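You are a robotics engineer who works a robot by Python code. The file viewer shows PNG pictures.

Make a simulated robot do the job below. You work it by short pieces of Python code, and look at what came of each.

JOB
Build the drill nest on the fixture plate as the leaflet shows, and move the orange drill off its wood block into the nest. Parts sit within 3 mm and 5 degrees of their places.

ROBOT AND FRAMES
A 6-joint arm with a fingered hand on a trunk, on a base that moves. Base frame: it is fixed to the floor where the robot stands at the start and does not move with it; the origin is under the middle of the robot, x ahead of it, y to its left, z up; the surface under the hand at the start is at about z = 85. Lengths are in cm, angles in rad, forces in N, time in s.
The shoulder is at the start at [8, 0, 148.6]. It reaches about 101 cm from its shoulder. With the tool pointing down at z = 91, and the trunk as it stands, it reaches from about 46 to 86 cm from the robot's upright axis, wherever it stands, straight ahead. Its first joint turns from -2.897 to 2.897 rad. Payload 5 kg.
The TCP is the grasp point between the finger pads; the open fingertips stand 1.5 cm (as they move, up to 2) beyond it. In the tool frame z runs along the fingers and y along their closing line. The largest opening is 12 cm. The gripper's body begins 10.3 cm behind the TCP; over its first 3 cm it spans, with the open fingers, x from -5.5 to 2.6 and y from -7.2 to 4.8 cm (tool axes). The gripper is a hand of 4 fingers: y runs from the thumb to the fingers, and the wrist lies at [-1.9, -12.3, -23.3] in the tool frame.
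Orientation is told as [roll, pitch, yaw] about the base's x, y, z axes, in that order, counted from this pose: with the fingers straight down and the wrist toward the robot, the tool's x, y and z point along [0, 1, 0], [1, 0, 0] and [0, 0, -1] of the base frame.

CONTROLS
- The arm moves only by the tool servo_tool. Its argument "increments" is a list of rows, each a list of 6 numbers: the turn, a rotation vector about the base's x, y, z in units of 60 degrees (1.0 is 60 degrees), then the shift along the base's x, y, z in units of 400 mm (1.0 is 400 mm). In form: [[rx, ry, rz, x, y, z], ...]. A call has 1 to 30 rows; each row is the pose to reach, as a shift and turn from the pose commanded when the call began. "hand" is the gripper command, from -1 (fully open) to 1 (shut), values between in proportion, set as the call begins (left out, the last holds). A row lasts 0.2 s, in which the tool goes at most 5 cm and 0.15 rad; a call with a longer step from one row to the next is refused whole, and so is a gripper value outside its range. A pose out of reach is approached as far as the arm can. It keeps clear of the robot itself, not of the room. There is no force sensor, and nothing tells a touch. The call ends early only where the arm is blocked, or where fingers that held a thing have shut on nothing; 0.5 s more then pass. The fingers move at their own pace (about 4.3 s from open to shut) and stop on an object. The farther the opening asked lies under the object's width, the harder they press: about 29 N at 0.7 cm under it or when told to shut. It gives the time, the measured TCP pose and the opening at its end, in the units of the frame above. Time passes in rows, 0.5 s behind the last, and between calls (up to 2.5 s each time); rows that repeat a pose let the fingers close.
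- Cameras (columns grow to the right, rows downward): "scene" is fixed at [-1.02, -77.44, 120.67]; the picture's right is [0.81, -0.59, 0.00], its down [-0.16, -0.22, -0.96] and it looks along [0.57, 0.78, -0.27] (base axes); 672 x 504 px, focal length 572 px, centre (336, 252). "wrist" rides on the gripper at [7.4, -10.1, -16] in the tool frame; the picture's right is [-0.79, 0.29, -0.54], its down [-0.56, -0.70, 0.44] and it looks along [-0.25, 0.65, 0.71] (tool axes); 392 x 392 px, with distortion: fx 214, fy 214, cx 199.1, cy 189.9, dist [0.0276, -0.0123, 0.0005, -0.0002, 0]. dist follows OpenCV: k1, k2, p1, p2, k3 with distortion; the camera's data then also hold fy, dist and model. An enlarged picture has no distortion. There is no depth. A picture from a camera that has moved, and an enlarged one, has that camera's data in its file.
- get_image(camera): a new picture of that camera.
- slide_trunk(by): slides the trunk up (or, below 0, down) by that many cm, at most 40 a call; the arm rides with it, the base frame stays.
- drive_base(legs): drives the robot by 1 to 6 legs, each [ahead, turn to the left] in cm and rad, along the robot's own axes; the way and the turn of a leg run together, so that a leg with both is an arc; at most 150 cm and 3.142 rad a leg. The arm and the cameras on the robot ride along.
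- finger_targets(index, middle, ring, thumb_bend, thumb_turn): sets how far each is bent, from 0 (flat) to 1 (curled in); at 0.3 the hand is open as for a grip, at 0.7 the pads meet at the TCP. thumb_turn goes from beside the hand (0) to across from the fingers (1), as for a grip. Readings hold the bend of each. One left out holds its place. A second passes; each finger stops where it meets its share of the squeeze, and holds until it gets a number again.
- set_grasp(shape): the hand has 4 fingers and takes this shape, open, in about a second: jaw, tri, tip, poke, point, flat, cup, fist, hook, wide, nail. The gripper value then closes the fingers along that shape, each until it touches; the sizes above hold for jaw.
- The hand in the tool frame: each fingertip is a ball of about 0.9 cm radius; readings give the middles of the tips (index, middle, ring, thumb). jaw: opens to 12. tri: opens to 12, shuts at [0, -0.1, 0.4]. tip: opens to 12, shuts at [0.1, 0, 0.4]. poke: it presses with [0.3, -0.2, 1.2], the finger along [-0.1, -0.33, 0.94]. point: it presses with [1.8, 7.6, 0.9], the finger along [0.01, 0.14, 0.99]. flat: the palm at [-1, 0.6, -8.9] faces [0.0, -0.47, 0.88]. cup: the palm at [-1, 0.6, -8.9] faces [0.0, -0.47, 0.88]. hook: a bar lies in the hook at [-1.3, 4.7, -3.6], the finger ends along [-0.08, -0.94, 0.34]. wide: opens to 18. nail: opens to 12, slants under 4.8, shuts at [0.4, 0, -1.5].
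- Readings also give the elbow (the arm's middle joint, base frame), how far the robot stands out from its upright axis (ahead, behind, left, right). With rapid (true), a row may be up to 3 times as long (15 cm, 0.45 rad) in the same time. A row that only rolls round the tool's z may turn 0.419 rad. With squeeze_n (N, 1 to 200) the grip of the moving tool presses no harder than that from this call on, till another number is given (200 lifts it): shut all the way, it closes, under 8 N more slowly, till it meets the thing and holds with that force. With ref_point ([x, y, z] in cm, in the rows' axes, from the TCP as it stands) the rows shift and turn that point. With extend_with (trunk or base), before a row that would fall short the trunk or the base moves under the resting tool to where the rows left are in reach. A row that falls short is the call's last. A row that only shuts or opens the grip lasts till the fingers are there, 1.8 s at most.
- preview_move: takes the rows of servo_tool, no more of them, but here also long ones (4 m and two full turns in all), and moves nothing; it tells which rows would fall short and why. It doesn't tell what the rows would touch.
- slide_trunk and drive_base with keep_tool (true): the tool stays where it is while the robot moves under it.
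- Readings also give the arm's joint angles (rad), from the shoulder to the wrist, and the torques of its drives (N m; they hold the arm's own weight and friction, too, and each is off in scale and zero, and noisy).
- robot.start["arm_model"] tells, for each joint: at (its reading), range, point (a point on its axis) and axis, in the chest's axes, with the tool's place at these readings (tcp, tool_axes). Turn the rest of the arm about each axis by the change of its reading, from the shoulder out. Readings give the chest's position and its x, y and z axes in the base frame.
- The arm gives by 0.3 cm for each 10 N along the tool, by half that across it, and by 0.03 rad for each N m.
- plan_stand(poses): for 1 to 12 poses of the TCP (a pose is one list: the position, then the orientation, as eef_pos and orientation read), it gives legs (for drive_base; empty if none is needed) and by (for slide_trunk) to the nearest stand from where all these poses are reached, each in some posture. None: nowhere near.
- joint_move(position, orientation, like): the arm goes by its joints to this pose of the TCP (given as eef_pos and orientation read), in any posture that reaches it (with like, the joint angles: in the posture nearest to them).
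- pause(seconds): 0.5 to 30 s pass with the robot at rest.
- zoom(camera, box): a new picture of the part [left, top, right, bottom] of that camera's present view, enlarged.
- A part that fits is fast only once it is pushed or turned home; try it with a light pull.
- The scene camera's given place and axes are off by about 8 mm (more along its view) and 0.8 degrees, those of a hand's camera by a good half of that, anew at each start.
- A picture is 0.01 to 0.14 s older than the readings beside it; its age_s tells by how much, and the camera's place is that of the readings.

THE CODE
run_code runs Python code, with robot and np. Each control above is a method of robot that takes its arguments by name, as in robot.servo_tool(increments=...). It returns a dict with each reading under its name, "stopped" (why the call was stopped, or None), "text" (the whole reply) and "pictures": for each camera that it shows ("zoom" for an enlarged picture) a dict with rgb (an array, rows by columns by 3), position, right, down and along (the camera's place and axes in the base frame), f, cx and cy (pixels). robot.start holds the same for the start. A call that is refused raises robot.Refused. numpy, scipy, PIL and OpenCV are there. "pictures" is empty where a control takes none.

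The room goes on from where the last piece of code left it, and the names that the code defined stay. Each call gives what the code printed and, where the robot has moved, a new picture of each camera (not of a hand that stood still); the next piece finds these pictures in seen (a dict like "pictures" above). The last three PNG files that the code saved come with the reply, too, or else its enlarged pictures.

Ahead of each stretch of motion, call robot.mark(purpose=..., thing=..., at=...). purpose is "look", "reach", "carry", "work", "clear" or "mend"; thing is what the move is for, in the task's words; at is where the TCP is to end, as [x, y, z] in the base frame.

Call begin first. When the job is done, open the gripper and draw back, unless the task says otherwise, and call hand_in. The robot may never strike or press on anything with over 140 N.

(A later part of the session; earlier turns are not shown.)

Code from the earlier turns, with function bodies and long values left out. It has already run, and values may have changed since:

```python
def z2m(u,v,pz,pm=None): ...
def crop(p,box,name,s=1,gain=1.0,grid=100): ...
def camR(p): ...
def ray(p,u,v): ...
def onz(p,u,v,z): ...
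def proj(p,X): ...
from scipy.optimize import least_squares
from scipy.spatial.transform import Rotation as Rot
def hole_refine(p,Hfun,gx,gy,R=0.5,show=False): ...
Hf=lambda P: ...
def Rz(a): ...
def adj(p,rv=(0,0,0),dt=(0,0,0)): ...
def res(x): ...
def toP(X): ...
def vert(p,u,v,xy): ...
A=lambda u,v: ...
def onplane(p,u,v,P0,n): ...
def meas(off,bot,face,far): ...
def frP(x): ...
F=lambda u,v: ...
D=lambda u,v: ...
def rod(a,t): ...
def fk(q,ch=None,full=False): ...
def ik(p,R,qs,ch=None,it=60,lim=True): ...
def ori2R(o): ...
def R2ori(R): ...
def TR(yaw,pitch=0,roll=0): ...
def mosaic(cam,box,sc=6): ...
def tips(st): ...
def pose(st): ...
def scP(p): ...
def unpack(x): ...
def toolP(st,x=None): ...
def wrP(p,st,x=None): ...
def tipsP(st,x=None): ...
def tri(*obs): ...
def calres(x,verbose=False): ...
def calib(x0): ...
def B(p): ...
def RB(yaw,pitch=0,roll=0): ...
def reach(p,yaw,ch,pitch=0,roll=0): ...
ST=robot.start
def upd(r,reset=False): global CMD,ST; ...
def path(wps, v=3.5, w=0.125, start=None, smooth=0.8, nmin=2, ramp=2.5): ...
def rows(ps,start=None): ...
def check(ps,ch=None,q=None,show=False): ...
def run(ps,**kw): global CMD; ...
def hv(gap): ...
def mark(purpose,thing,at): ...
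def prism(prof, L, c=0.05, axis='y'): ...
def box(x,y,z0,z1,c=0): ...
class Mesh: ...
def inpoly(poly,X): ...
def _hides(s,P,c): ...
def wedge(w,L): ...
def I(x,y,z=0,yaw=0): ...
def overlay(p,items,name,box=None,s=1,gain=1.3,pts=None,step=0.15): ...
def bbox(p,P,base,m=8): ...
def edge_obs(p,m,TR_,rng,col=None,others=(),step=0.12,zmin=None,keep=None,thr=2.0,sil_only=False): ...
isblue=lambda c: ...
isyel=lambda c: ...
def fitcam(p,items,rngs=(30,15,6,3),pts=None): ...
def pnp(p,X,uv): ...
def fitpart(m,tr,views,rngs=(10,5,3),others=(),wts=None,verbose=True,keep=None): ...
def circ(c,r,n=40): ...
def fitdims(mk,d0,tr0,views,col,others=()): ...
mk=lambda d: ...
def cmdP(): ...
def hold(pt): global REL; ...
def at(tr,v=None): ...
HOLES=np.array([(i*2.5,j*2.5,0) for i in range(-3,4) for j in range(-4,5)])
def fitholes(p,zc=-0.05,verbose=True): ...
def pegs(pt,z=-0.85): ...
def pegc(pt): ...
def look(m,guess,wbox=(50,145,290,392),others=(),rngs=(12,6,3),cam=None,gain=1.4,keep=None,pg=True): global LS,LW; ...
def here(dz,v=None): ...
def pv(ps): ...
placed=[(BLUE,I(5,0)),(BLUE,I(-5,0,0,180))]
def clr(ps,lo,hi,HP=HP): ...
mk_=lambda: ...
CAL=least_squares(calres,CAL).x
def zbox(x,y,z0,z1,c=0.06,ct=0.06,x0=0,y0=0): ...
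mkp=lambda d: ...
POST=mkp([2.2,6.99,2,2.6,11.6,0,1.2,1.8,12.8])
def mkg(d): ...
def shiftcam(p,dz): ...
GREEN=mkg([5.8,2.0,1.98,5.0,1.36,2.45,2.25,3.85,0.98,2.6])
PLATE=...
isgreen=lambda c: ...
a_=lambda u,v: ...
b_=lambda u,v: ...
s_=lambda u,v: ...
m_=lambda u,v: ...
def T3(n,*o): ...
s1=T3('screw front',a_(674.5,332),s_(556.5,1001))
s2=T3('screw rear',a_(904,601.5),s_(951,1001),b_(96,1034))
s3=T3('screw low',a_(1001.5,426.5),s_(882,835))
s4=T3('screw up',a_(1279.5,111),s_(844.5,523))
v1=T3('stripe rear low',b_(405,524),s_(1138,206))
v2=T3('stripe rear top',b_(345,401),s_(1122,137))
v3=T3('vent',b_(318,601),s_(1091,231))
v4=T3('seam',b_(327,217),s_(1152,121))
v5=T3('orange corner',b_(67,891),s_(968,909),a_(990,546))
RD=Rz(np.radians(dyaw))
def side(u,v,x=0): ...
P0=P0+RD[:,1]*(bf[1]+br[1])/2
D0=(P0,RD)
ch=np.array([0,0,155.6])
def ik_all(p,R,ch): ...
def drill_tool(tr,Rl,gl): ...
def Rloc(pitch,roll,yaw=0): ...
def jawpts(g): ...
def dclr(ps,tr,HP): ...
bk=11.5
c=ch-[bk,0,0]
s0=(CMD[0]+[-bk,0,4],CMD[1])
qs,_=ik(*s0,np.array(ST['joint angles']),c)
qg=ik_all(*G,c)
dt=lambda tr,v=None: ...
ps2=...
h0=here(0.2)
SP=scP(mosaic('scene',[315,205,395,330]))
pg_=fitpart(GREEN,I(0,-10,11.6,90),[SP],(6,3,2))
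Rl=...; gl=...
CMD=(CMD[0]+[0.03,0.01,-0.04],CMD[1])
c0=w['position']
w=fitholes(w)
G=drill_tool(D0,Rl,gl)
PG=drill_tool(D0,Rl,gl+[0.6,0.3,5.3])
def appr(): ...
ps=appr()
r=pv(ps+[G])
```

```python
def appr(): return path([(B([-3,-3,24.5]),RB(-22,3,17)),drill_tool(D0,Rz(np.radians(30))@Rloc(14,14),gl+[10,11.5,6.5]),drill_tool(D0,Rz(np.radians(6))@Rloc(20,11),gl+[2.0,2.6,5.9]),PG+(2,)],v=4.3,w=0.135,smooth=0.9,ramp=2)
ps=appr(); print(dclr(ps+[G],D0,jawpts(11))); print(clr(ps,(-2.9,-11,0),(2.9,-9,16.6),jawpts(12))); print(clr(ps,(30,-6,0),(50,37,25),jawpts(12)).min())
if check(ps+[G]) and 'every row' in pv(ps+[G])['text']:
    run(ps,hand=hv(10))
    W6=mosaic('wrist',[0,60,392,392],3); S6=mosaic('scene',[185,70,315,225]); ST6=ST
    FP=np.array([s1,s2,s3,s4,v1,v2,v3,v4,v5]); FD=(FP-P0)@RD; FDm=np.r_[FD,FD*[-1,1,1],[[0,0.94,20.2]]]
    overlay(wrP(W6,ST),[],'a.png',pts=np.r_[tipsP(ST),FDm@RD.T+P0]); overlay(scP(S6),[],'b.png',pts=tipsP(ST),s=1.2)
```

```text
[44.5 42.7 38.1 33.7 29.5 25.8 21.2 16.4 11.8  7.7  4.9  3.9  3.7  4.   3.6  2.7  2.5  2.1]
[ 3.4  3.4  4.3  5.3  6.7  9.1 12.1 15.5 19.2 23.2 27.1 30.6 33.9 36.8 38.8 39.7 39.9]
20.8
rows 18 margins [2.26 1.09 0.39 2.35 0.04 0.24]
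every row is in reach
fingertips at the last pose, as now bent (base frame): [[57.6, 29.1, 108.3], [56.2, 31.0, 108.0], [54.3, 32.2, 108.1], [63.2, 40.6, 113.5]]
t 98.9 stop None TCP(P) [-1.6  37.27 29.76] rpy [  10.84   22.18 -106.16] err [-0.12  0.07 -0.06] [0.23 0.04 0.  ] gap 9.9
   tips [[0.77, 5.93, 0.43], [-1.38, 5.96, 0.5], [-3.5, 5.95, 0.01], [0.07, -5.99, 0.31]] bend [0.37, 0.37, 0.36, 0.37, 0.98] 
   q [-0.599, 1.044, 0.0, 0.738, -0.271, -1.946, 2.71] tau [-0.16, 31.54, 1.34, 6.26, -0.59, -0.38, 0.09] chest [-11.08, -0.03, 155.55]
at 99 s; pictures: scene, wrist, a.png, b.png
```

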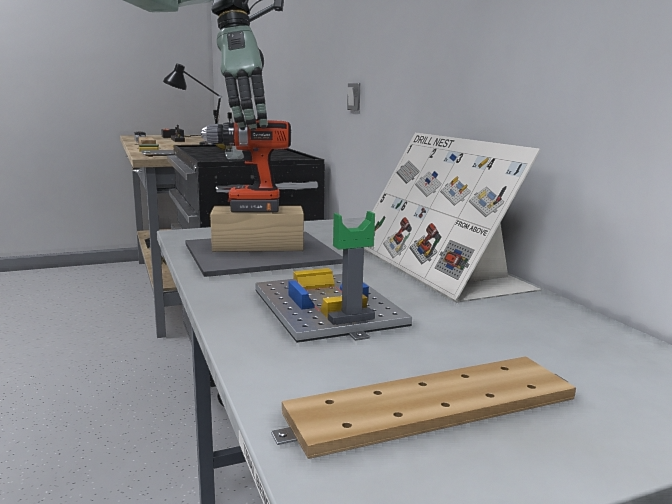

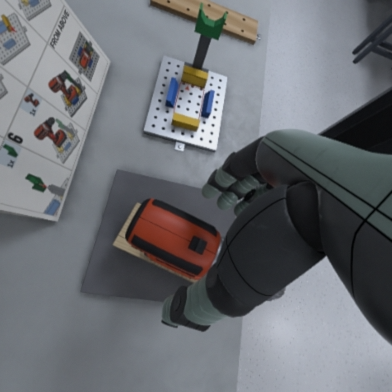

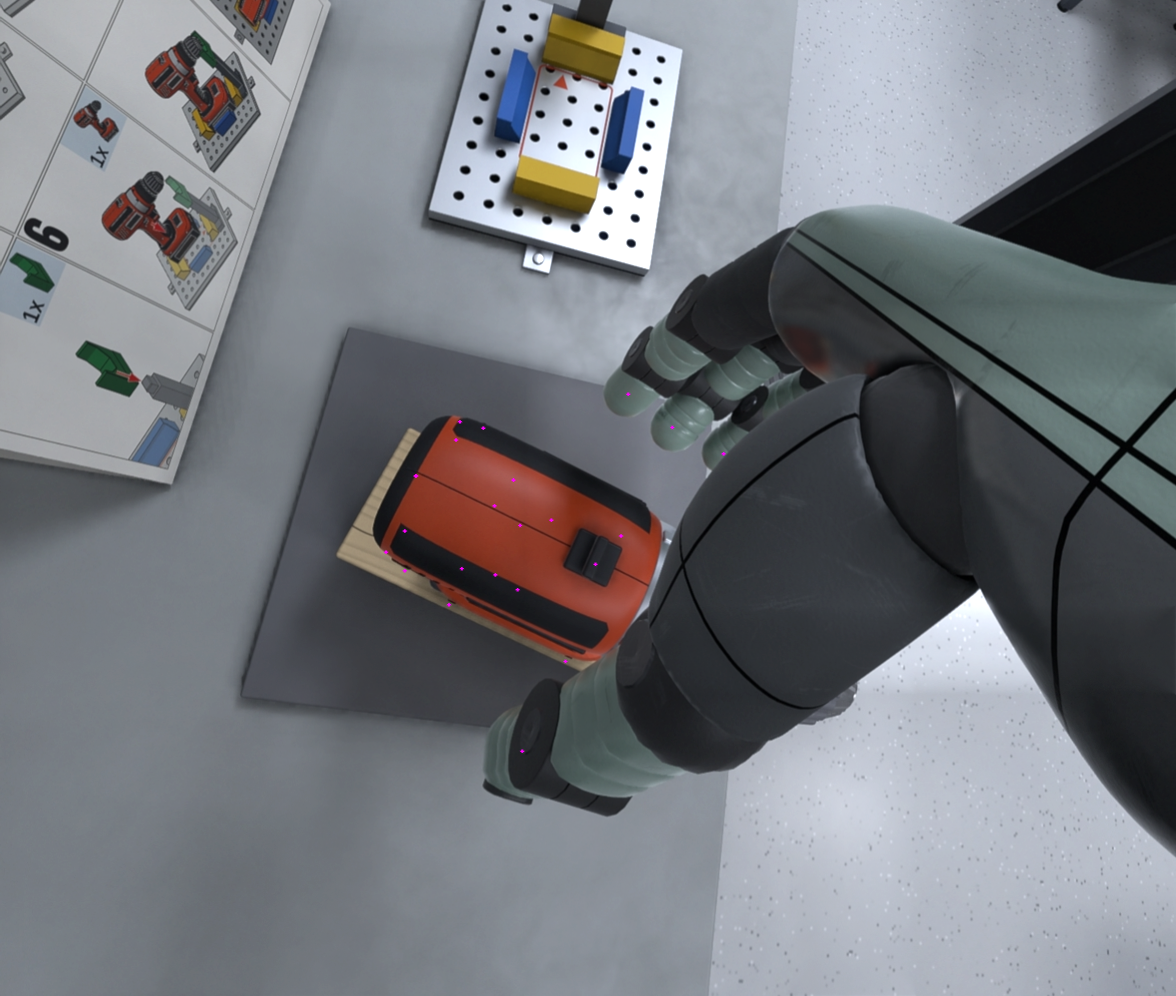

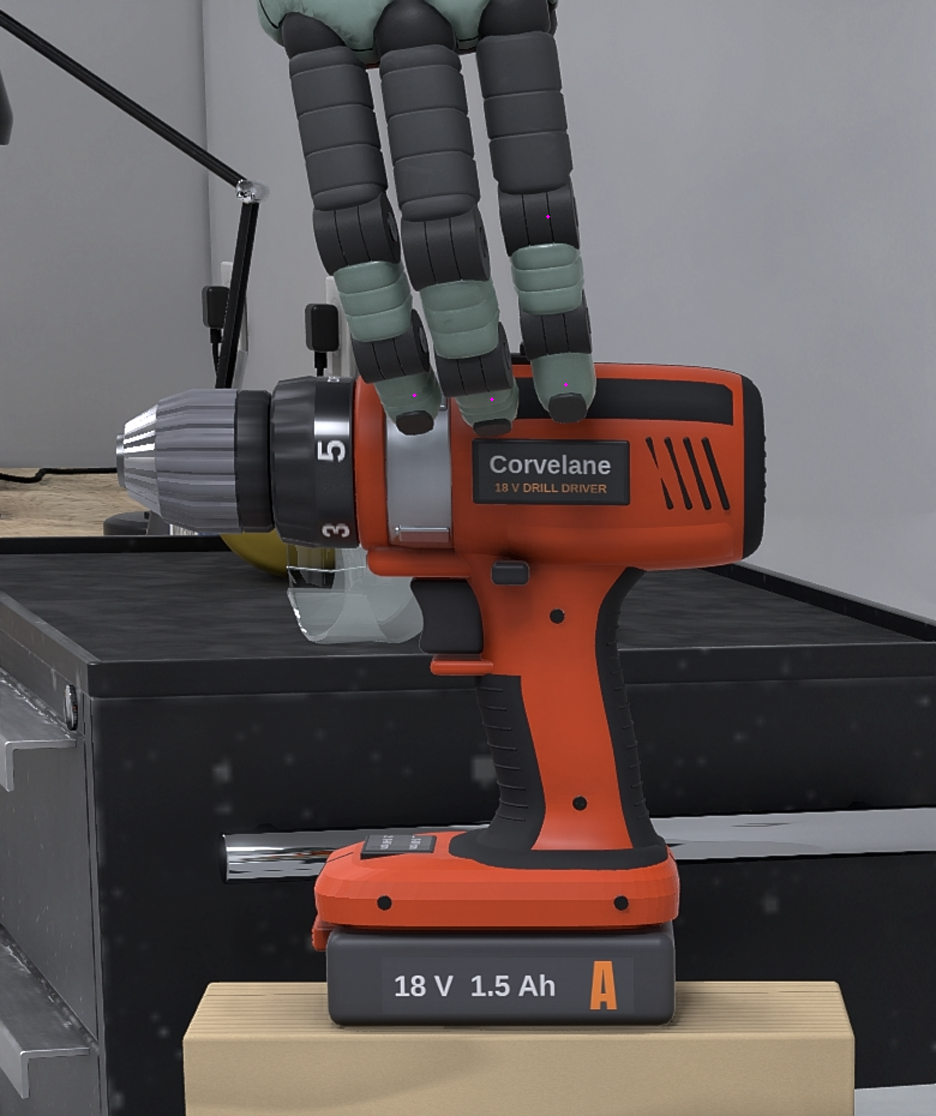

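```python
W6P=wrP(mosaic('wrist',[100,0,260,300],6),ST); c0=W6P['position']; W6P=fitcam(W6P,placed+[(PLATE,I(0,0))],(15,8,4,3)); print(W6P['position']-c0)
gl=np.array([0.05,1.2,16.56])+Rl@[0,0,-0.25]; G=drill_tool(D0,Rl,gl); mark('reach','orange drill',G[0])
run(path([G],v=1.6,ramp=1.5))
r=run([CMD],hand=1,squeeze_n=200)
W7=wrP(mosaic('wrist',[70,0,260,300],6),ST); S7=scP(mosaic('scene',[185,70,315,225])); ST7=ST
overlay(W7,[],'a.png',pts=np.r_[tipsP(ST),FDm@RD.T+P0],box=(0,850,1140,1800)); overlay(S7,[],'b.png',pts=np.r_[tipsP(ST),FP],s=1.2)
print((tipsP(ST)-P0)@RD)
```

```text
fitcam n 2365 med 0.3
[-0.003 -0.019  0.149]
t 100.4 stop None TCP(P) [-1.82 37.75 24.72] rpy [  10.84   22.07 -106.16] err [-0.13  0.03 -0.07] [0.13 0.09 0.  ] gap 9.9
   tips [[0.77, 5.93, 0.43], [-1.38, 5.96, 0.5], [-3.5, 5.95, 0.01], [0.07, -5.99, 0.31]] bend [0.37, 0.37, 0.36, 0.37, 0.98] 
   q [-0.606, 1.051, 0.0, 0.578, -0.258, -1.799, 2.759] tau [0.29, 30.21, -0.28, 7.34, -0.55, -0.49, -0.06] chest [-11.1, -0.03, 155.55]
t 103.3 stop None TCP(P) [-1.83 37.78 24.74] rpy [  10.96   21.84 -106.22] err [-0.14  0.06 -0.05] [-0.12  0.12 -0.1 ] gap 4.92
   tips [[0.85, 3.6, 0.48], [-1.37, 3.73, 0.43], [-3.6, 3.42, -0.01], [-0.03, -3.28, 0.45]] bend [0.52, 0.51, 0.54, 0.55, 1.0] 
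   q [-0.607, 1.056, 0.0, 0.567, -0.26, -1.798, 2.761] tau [-0.04, 29.84, 1.06, 5.89, -0.62, -0.68, 0.06] chest [-11.11, -0.02, 155.56]
[[ 3.389  1.916 15.109]
 [ 3.366 -0.273 14.715]
 [ 3.077 -2.545 14.837]
 [-3.05   1.059 17.54 ]]
at 103 s; pictures: scene, wrist, a.png, b.png
```

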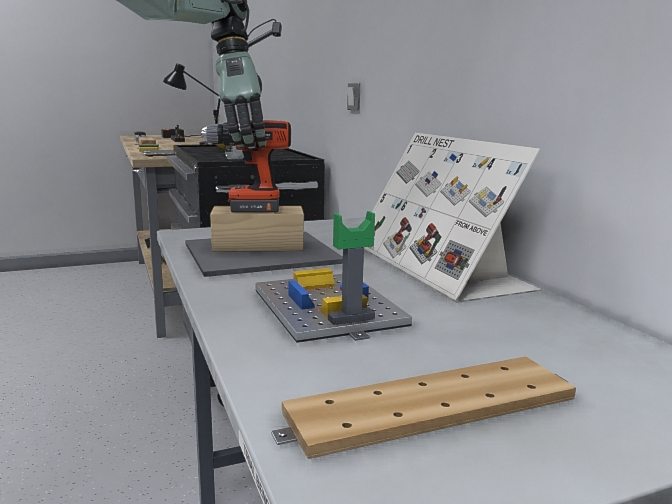

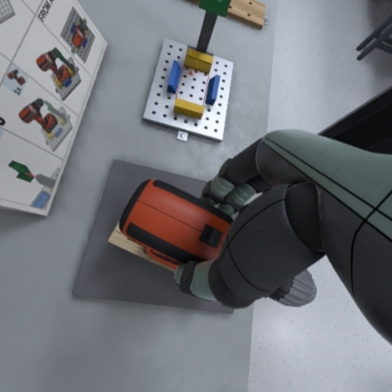

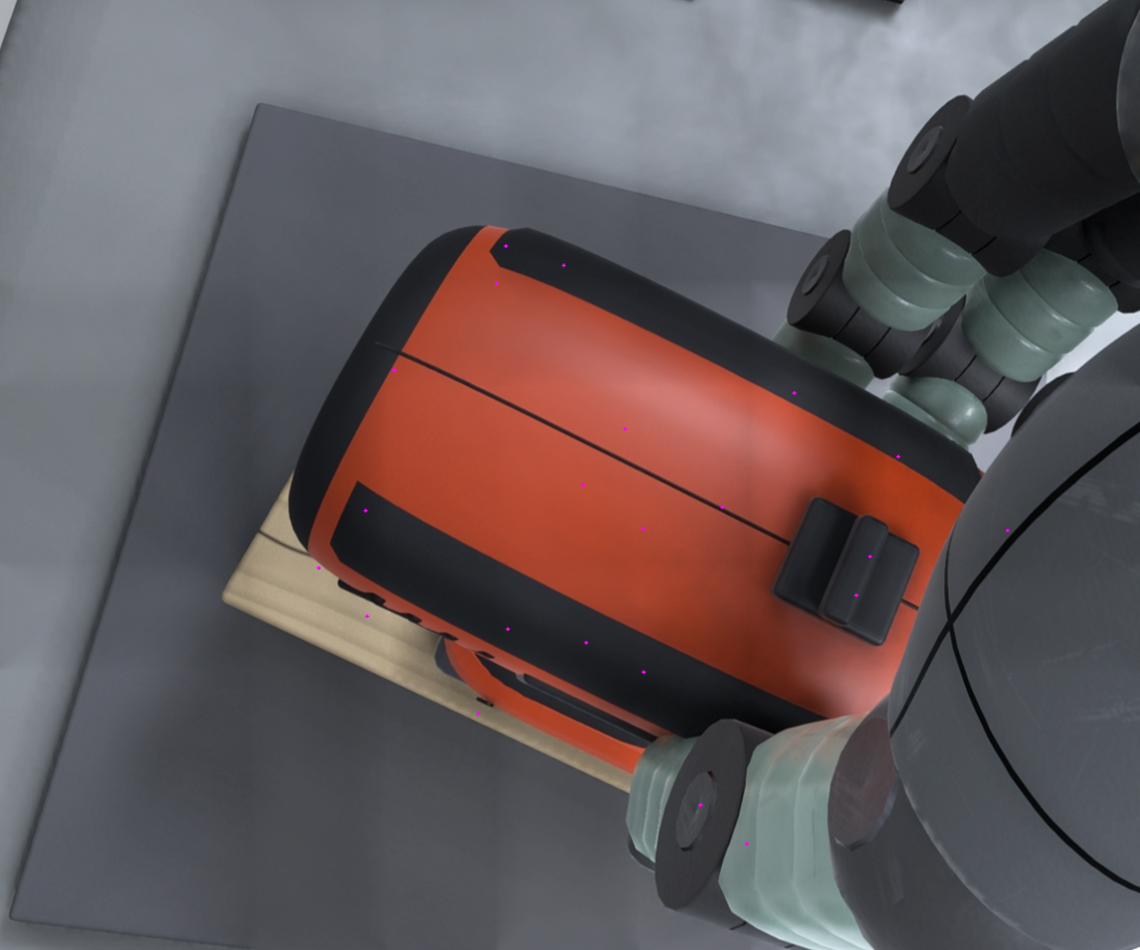

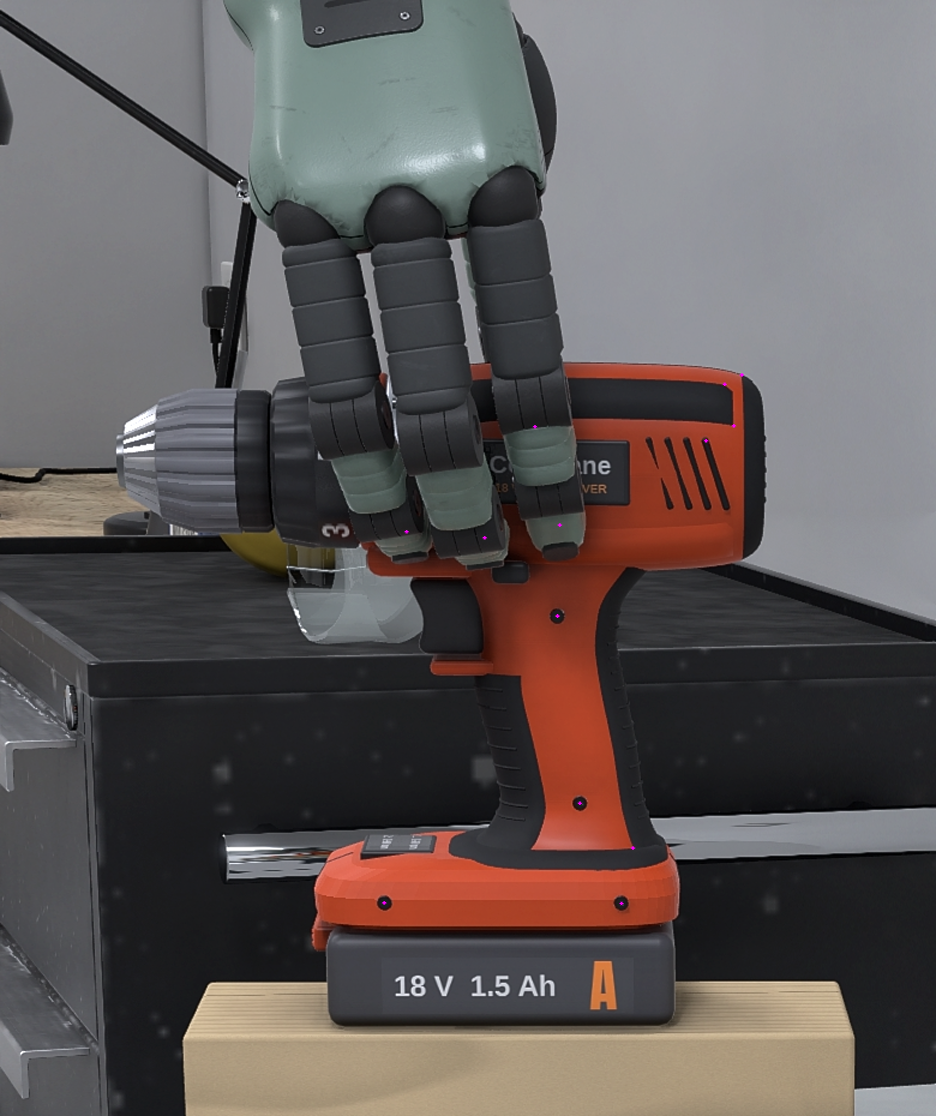

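```python
c0=W7['position']; W7P=fitcam(W7,placed+[(PLATE,I(0,0))],(15,8,4,3)); print(W7P['position']-c0)
hold(D0); mark('carry','orange drill',at(I(0,0,0))[0])
run(path([here(2.2)],v=0.6,ramp=1.3))
W8=wrP(mosaic('wrist',[70,0,260,300],6),ST); S8=scP(mosaic('scene',[185,70,315,225])); ST8=ST
overlay(W8,[],'a.png',pts=np.r_[tipsP(ST)],box=(0,850,1140,1800)); overlay(S8,[],'b.png',pts=np.r_[tipsP(ST),FP+[0,0,1.8]],s=1.2)
```

```text
fitcam n 2148 med 0.32
[ 0.006 -0.002  0.256]
t 104.8 stop None TCP(P) [-1.81 37.81 26.91] rpy [  10.96   22.12 -106.16] err [-0.11  0.09 -0.08] [ 0.13 -0.03 -0.04] gap 4.82
   tips [[0.76, 3.66, 0.47], [-1.57, 3.87, 0.5], [-3.65, 3.48, 0.1], [0.1, -3.21, 0.26]] bend [0.51, 0.5, 0.53, 0.55, 1.0] 
   q [-0.607, 1.042, 0.0, 0.658, -0.265, -1.869, 2.74] tau [0.29, 37.18, -0.91, 9.7, -1.18, -0.39, 0.15] chest [-10.89, 0.16, 155.71]
at 105 s; pictures: scene, wrist, a.png, b.png
```

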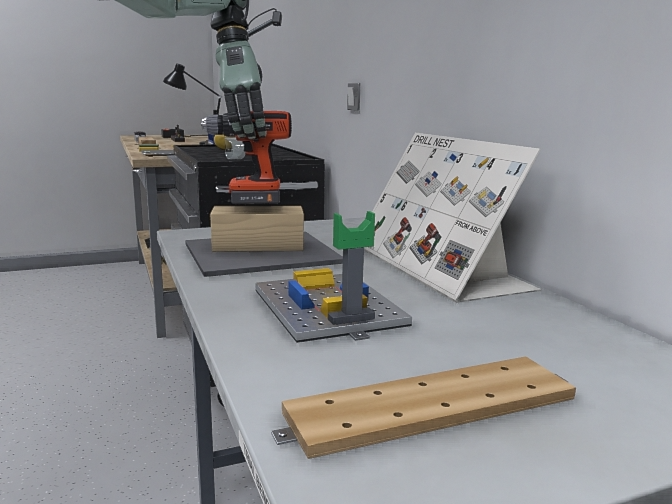

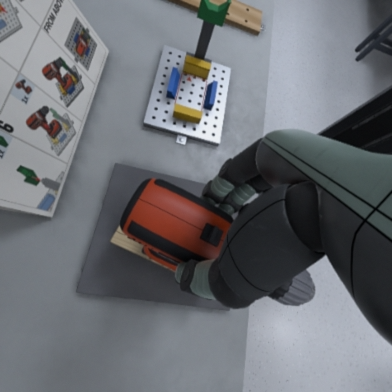

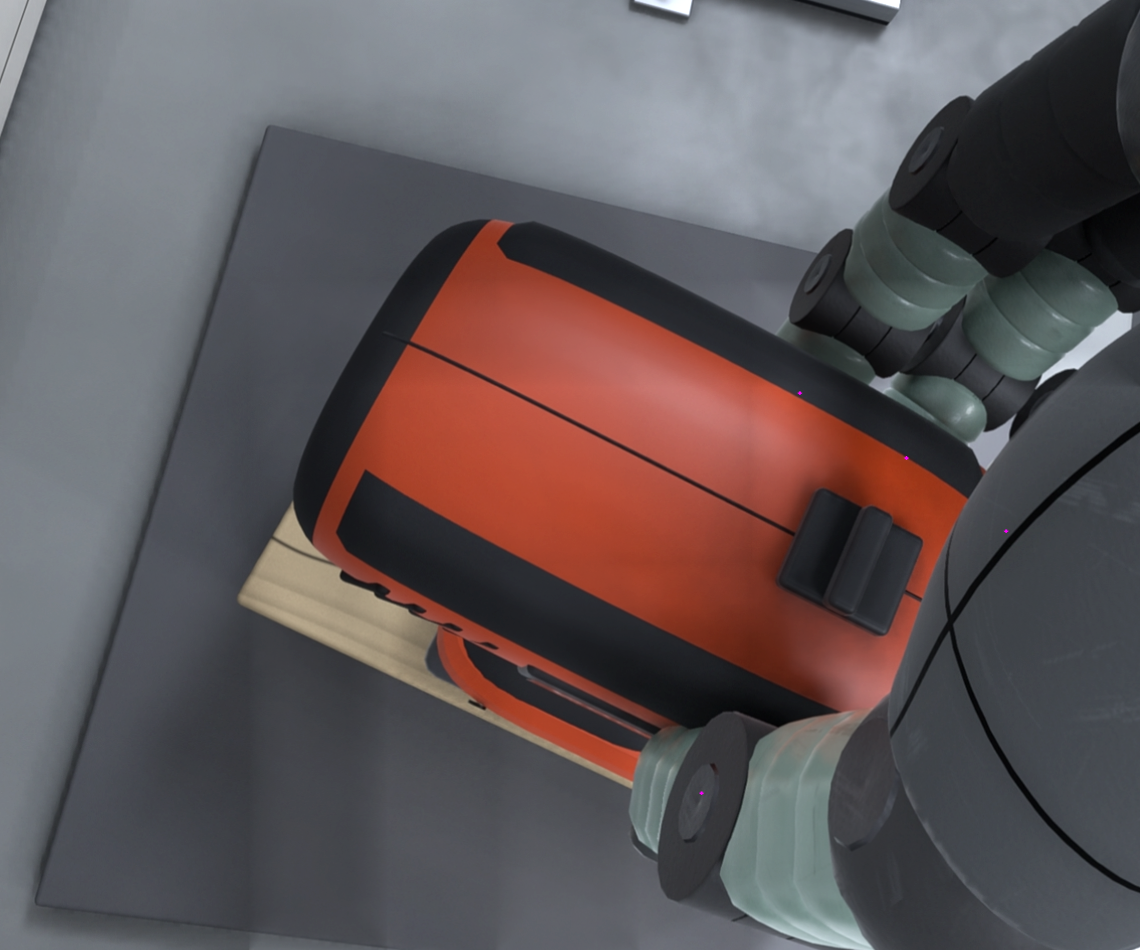

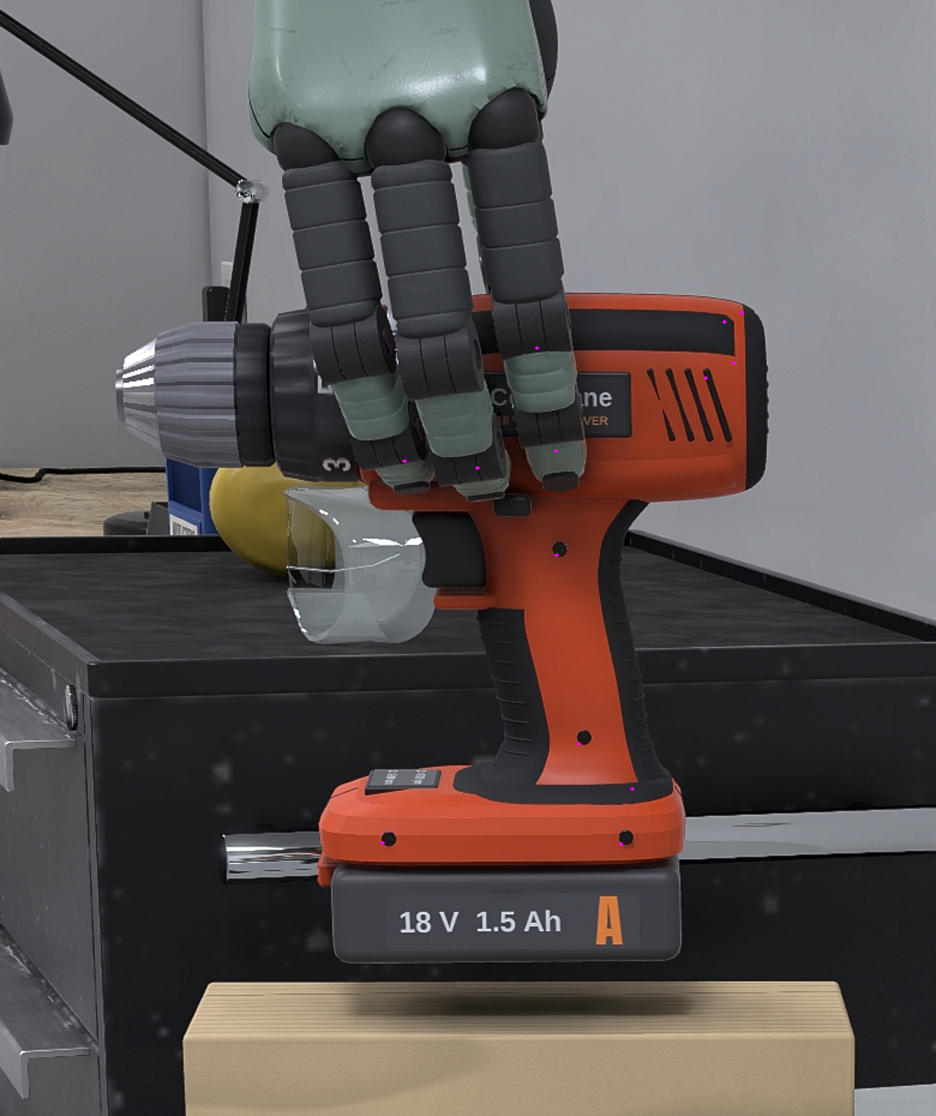

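```python
hold((P0+[0.15,0.15,2.0],RD))
ps=path([at(I(3.5,22,10,-55)),at(I(0.3,1.0,6.5,-1)),at(I(0,0,3.3,0),1.2)],v=3,w=0.1,smooth=1.2,ramp=3)
if check(ps) and 'every row' in pv(ps+[at(I(0,0,-0.5))])['text']:
    run(ps)
    W9=wrP(mosaic('wrist',[40,130,330,392],6),ST); S9=scP(mosaic('scene',[270,150,410,335])); ST9=ST
    overlay(W9,placed+[(PLATE,I(0,0))],'a.png',pts=FDm+[0,0,3.3],s=0.8); overlay(S9,[],'b.png',pts=FDm+[0,0,3.3],s=1.4)
```

```text
rows 25 margins [2.26 1.13 0.65 2.53 0.07 0.28]
every row is in reach
fingertips at the last pose, as now bent (base frame): [[56.3, -1.2, 101.4], [55.7, -3.4, 100.9], [54.9, -5.4, 101.0], [49.9, -0.5, 104.0]]
t 110.9 stop None TCP(P) [ 0.42  1.04 20.24] rpy [11.12 22.16  0.24] err [ 0.09 -0.03 -0.04] [0.15 0.13 0.19] gap 4.88
   tips [[0.64, 3.79, 0.57], [-1.47, 3.87, 0.44], [-3.58, 3.42, 0.07], [0.1, -3.21, 0.26]] bend [0.51, 0.51, 0.53, 0.55, 1.0] 
   q [0.127, 0.419, 0.0, 1.635, 0.126, -1.768, 0.25] tau [0.26, 25.7, 0.45, 10.05, 0.51, 0.99, 0.25] chest [-10.96, -0.02, 155.65]
at 111 s; pictures: scene, wrist, a.png, b.png
```

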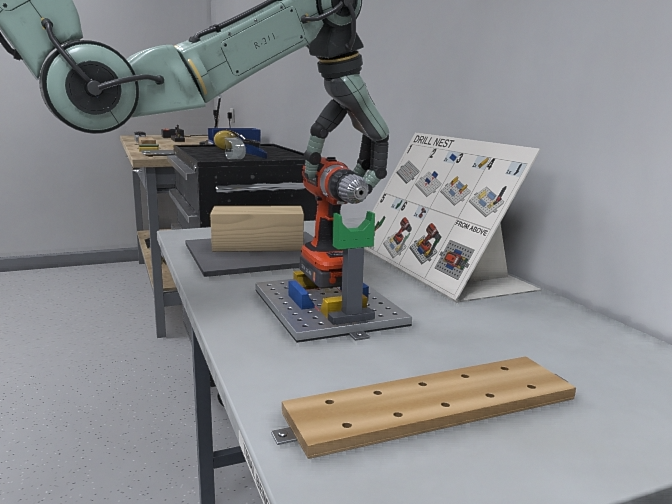

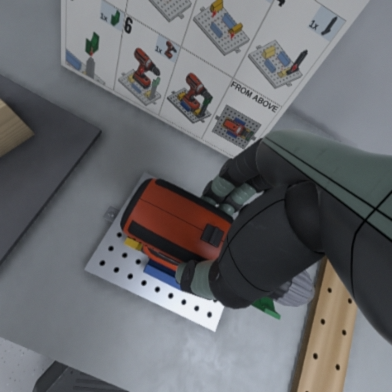

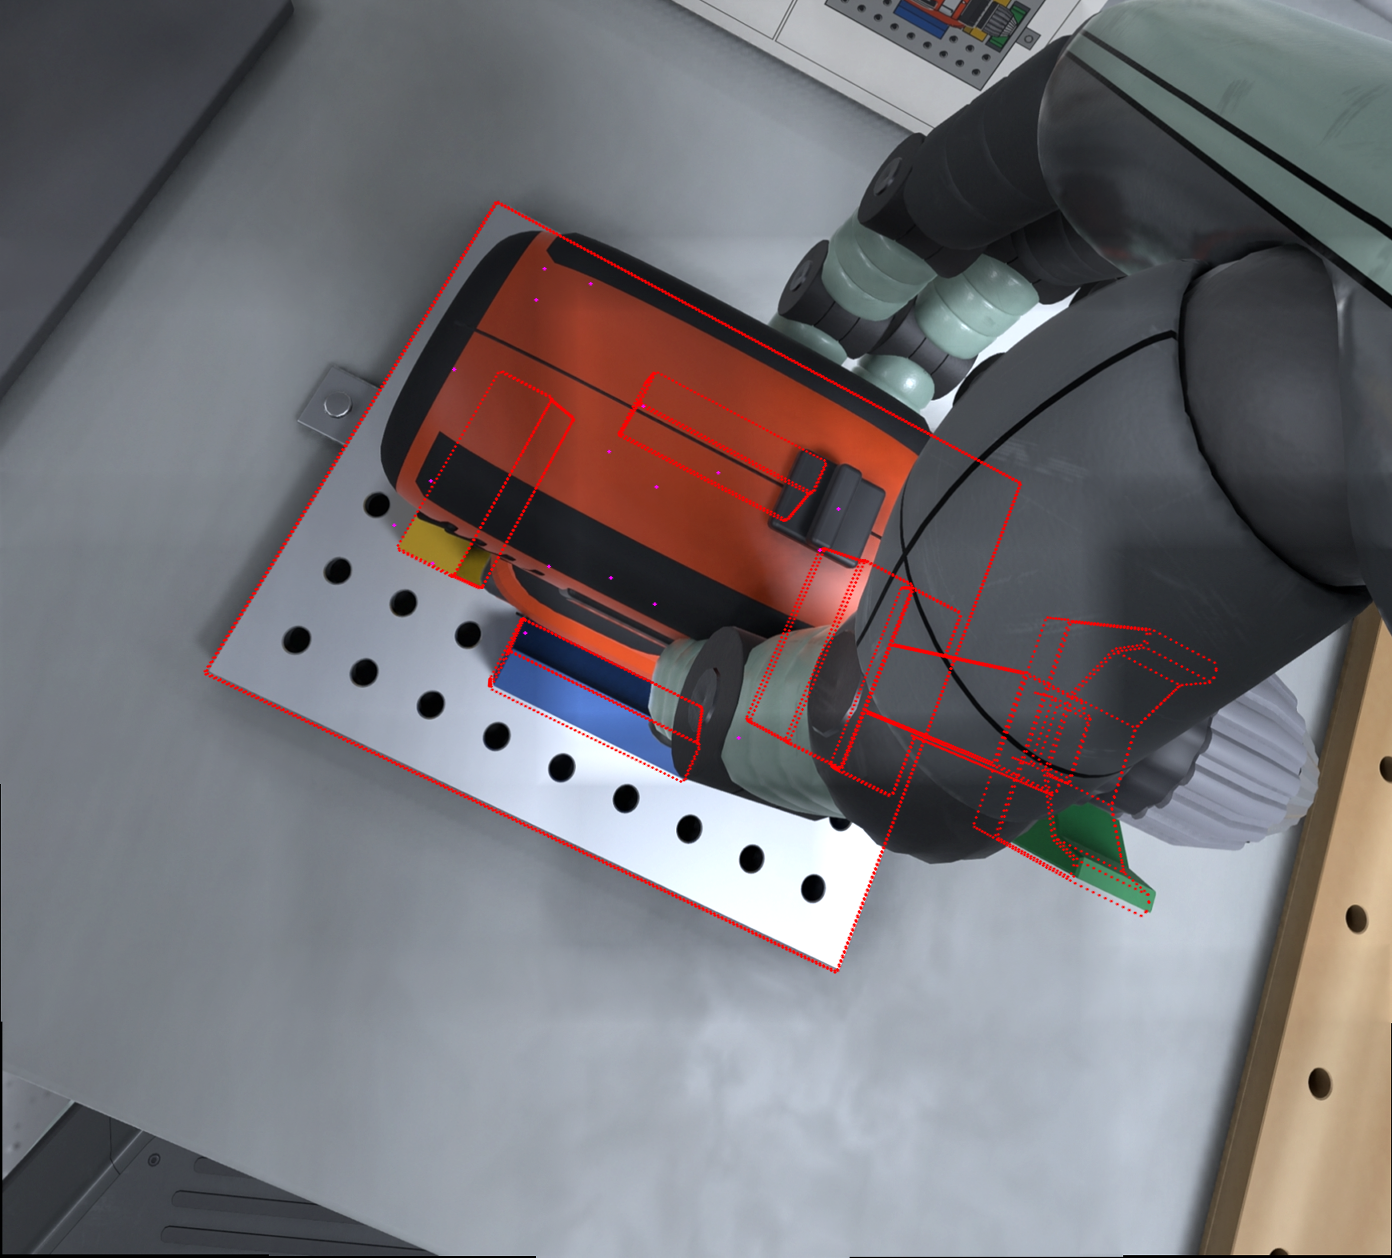

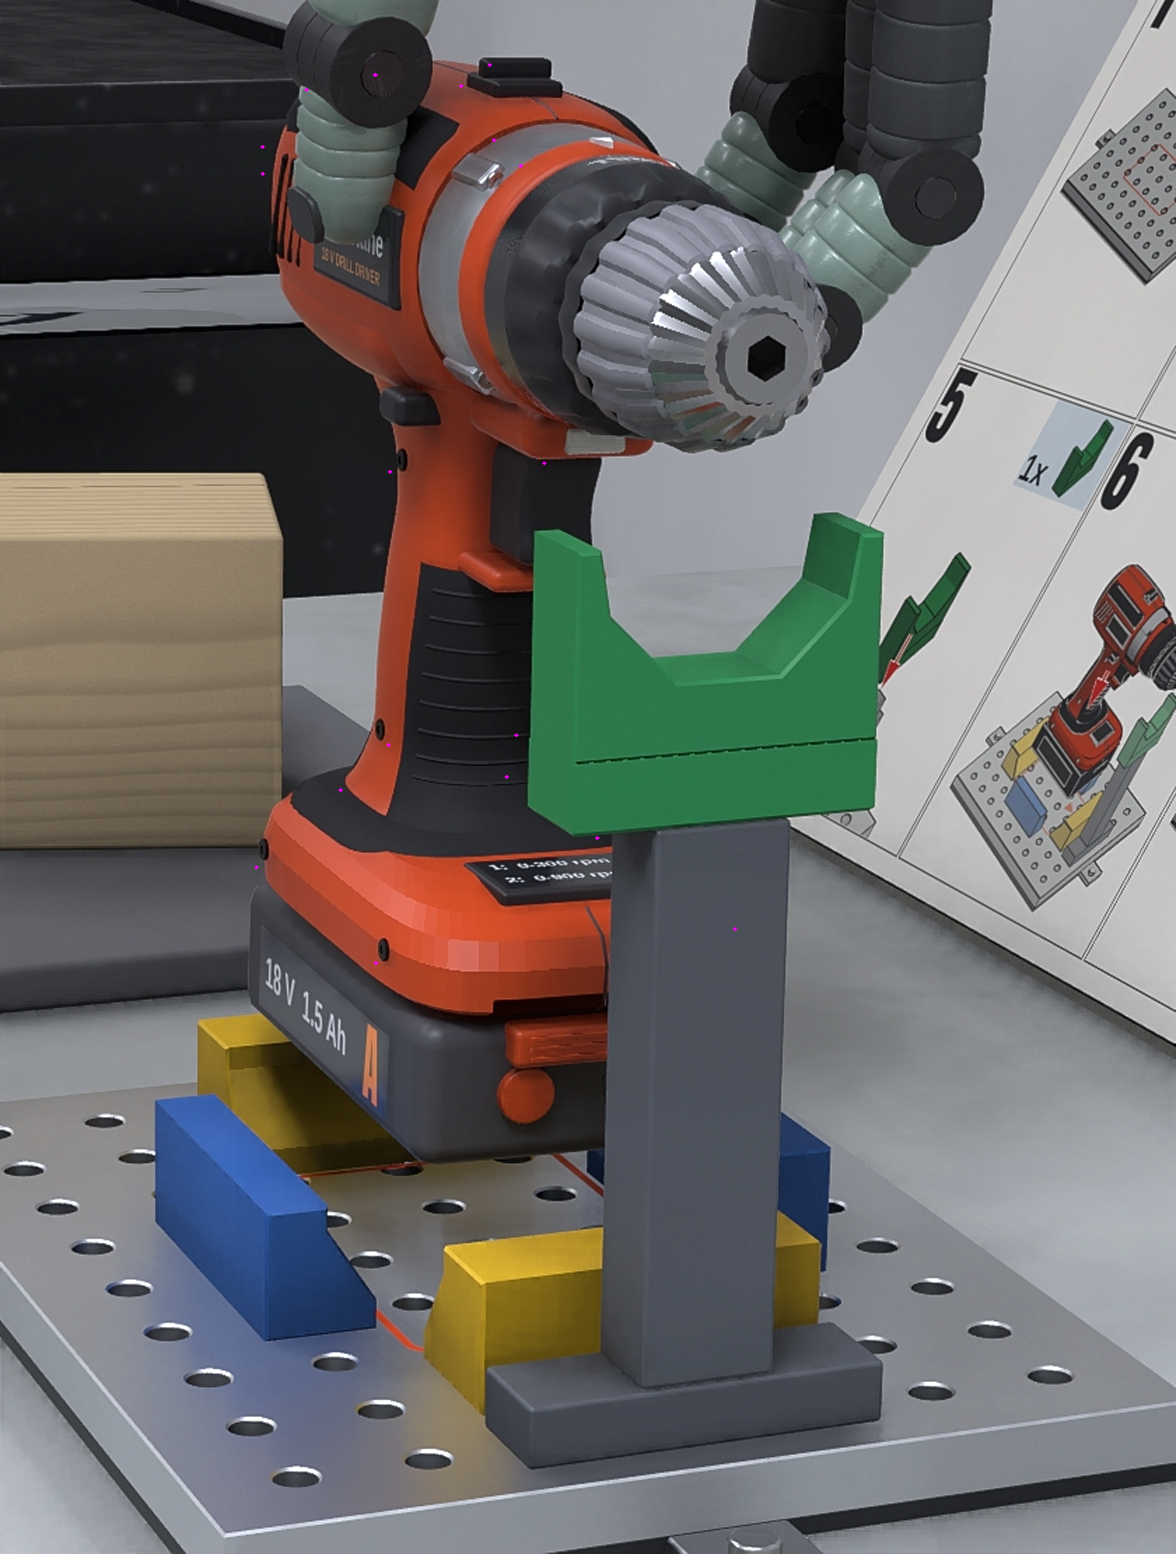

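```python
c0=W9['position']; W9P=fitholes(W9); W9P=fitcam(W9P,[placed[1],placed[5],(PLATE,I(0,0))],(8,4,3),pts=(HOLES[:9],proj(W9P,HOLES[:9]))); print(W9P['position']-c0)
w7=lambda u,v:(W7P,(u,v+850)); w9=lambda u,v:(W9P,(u/.8,v/.8)); s9=lambda u,v:(S9,(u/1.4,v/1.4))
names=['s1','s2','s3','s4','tip','seam','str','swr','swf','swt','lft','lfb','lrb']
init=np.array([FD[0],FD[1],FD[2],FD[3],(0,-11.19,16.54),FD[7],FD[5],(.8,1.7,19.8),(.8,.15,19.8),(0,.94,20.2),(3,-.6,17.5),(3,-.6,15.7),(3,3.94,15.7)])
OB=[('s1',1,0,s_(556.5,1001),.5),('s1',1,0,a_(674.5,332),.7),('s1',-1,1,s9(384,949.5),.7),
('s2',1,0,s_(951,1001),.5),('s2',1,0,a_(904,601.5),.7),('s2',1,0,b_(96,1034),3),('s2',-1,0,w7(485,702),2),('s2',-1,1,s9(264,849),.7),
('s3',1,0,a_(1001.5,426.5),.7),('s3',1,0,s_(882,835),.5),('s3',-1,1,s9(380.5,730),.7),
('s4',1,0,a_(1279.5,111),.7),('s4',1,0,s_(844.5,523),.5),('s4',-1,1,s9(402.5,460),.7),
('tip',0,0,s_(111,265),1),('tip',0,1,s9(767,357),.7),
('seam',0,0,b_(327,217),6),('seam',0,0,s_(1152,121),1),('seam',0,0,w7(402,351),3),('seam',0,1,w9(476,331),3),
('str',1,0,s_(1122,137),1),('str',1,0,w7(500,268),3),('str',-1,0,w7(357,481),3),('str',1,1,w9(555,263),3),('str',-1,1,w9(439,431),3),
('swr',1,0,w7(815,497),3),('swr',-1,0,w7(774,594),3),('swf',-1,0,w7(881,645),3),('swf',1,0,w7(919,547),3),
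('swr',1,1,w9(805,449),3),('swr',-1,1,w9(769,525),3),('swf',-1,1,w9(854,567),3),('swf',1,1,w9(885,488),3),('swr',1,0,s_(839,88),2),('swf',1,0,s_(749,88),2),
('swt',0,0,s_(794,66),1),('swt',0,1,s9(515,60),1.5),('swt',0,0,w7(858,568),5),('swt',0,1,w9(839,505),5),
('lft',1,0,s_(703,228),1),('lfb',1,0,s_(706,335),1),('lrb',1,0,s_(965,337),1),('lft',-1,1,s9(393,210),2.5),('lfb',-1,1,s9(390,307),2.5),('lrb',-1,1,s9(314,268),2.5)]
def poses(z): return [(P0+RD[:,0]*z[0],Rz(z[1])@RD),(z[2:5],Rot.from_rotvec(z[5:8]).as_matrix())]
def fz(z):
    ps_=poses(z); X=z[8:].reshape(-1,3); r=[]
    for n,sg,pi,(cam,uv),sd in OB:
        x=X[names.index(n)]*[sg,1,1]; T,R=ps_[pi]; r+=list((proj(cam,R@x+T)-uv)/sd)
    return np.r_[r,(X-init).ravel()/1.0]
o=least_squares(fz,np.r_[0,0,0,0,3.3,0,0,0,init.ravel()],loss='soft_l1'); z=o.x
print(z[0],np.degrees(z[1]),z[2:5],np.degrees(z[5:8]),'rms',o.fun[:2*len(OB)].std()); sd=np.sqrt(np.diag(np.linalg.inv(o.jac.T@o.jac))); print(sd[:5],np.degrees(sd[5:8]))
DX=z[8:].reshape(-1,3); print(dict(zip(names,DX.round(2).tolist()))); pt=poses(z)[1]
print([(ob[0],ob[2],r.round(1).tolist()) for ob,r in zip(OB,o.fun[:2*len(OB)].reshape(-1,2)) if np.abs(r).max()>1.5])
BAT=Mesh(zbox(7.1,10.4,0,3.0,0.25,0.15))
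overlay(S9,[(BAT,pt)],'b.png',box=(100,580,620,1000),s=2.2,gain=1.6)
```

```text
holes 5 r 0.406 rms 0.0066 cam [-3.993  5.074 39.833]
fitcam n 688 med 0.21
[-0.096 -0.031  0.087]
0.263015255275789 0.2792485428433922 [0.041 0.301 3.415] [ 0.811  1.618 -0.188] rms 1.132372373994693
[0.026 0.006 0.116 0.058 0.015] [0.159 0.355 0.14 ]
{'s1': [3.59, -3.42, 3.99], 's2': [3.65, 3.58, 4.0], 's3': [1.7, 2.37, 6.7], 's4': [1.71, 1.77, 12.29], 'tip': [-0.0, -11.13, 16.57], 'seam': [-0.0, 7.31, 19.34], 'str': [1.62, 6.86, 19.14], 'swr': [0.68, 1.76, 19.85], 'swf': [0.68, 0.23, 19.9], 'swt': [-0.0, 0.95, 20.18], 'lft': [3.0, -0.6, 17.53], 'lfb': [2.98, -0.58, 15.69], 'lrb': [2.93, 3.93, 15.71]}
[('s2', 0, [0.1, -1.7]), ('s2', 0, [1.0, 2.4]), ('s2', 0, [0.7, -3.4]), ('s4', 0, [0.1, -1.6]), ('seam', 0, [1.1, 2.3]), ('str', 0, [3.7, -0.2]), ('str', 0, [5.4, 1.2]), ('str', 1, [-2.1, -0.4]), ('str', 1, [3.9, 1.1]), ('swt', 1, [2.1, -0.6])]
at 111 s; pictures: b.png
```

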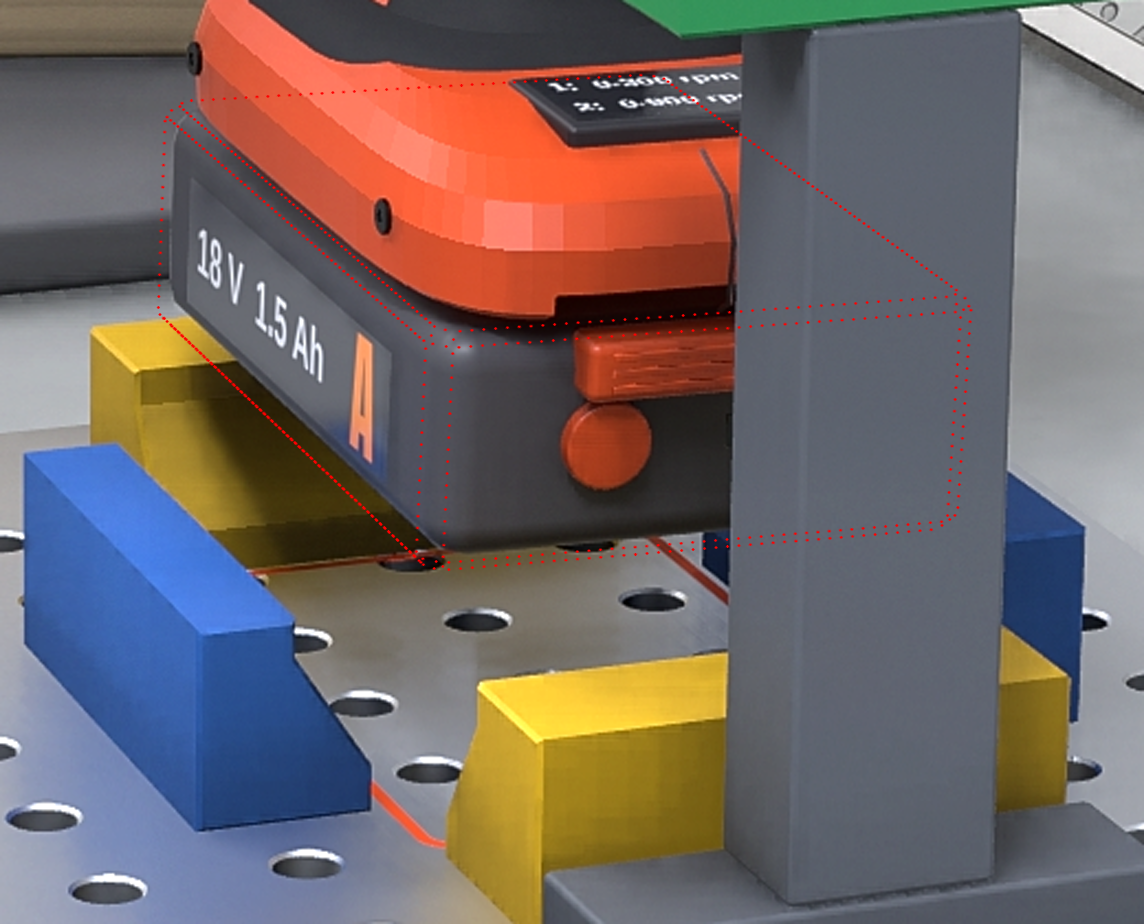

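```python
hold(pt)
run(path([at(I(0,0,2.3)),at(I(0,0,1.0))],v=0.5,ramp=1,smooth=0.5))
W10=wrP(mosaic('wrist',[40,130,330,392],6),ST); S10=scP(mosaic('scene',[270,150,410,335]))
W10P=fitholes(W10); W10P=fitcam(W10P,[placed[1],placed[5],(PLATE,I(0,0))],(12,6,3),pts=(HOLES[:9],proj(W10P,HOLES[:9])))
DXm=np.r_[DX,DX*[-1,1,1]]
overlay(W10P,[placed[1],placed[5]],'a.png',pts=DXm+[0,0,1],box=(400,250,1700,1250)); overlay(S10,[],'b.png',pts=DX*[-1,1,1]+[0,0,1],s=1.4)
```

```text
t 112.8 stop None TCP(P) [-0.07  1.02 17.87] rpy [10.2  20.44 -0.05] err [ 0.13 -0.    0.01] [0.08 0.04 0.05] gap 4.88
   tips [[0.64, 3.79, 0.57], [-1.47, 3.87, 0.44], [-3.58, 3.42, 0.07], [0.1, -3.21, 0.26]] bend [0.51, 0.51, 0.53, 0.55, 1.0] 
   q [0.12, 0.37, 0.0, 1.639, 0.105, -1.695, 0.241] tau [-0.4, 25.74, 0.62, 11.2, 0.56, 1.17, 0.2] chest [-10.96, -0.03, 155.65]
holes 5 r 0.408 rms 0.0083 cam [-5.593  5.332 37.294]
fitcam n 894 med 0.25
at 113 s; pictures: scene, wrist, a.png, b.png
```

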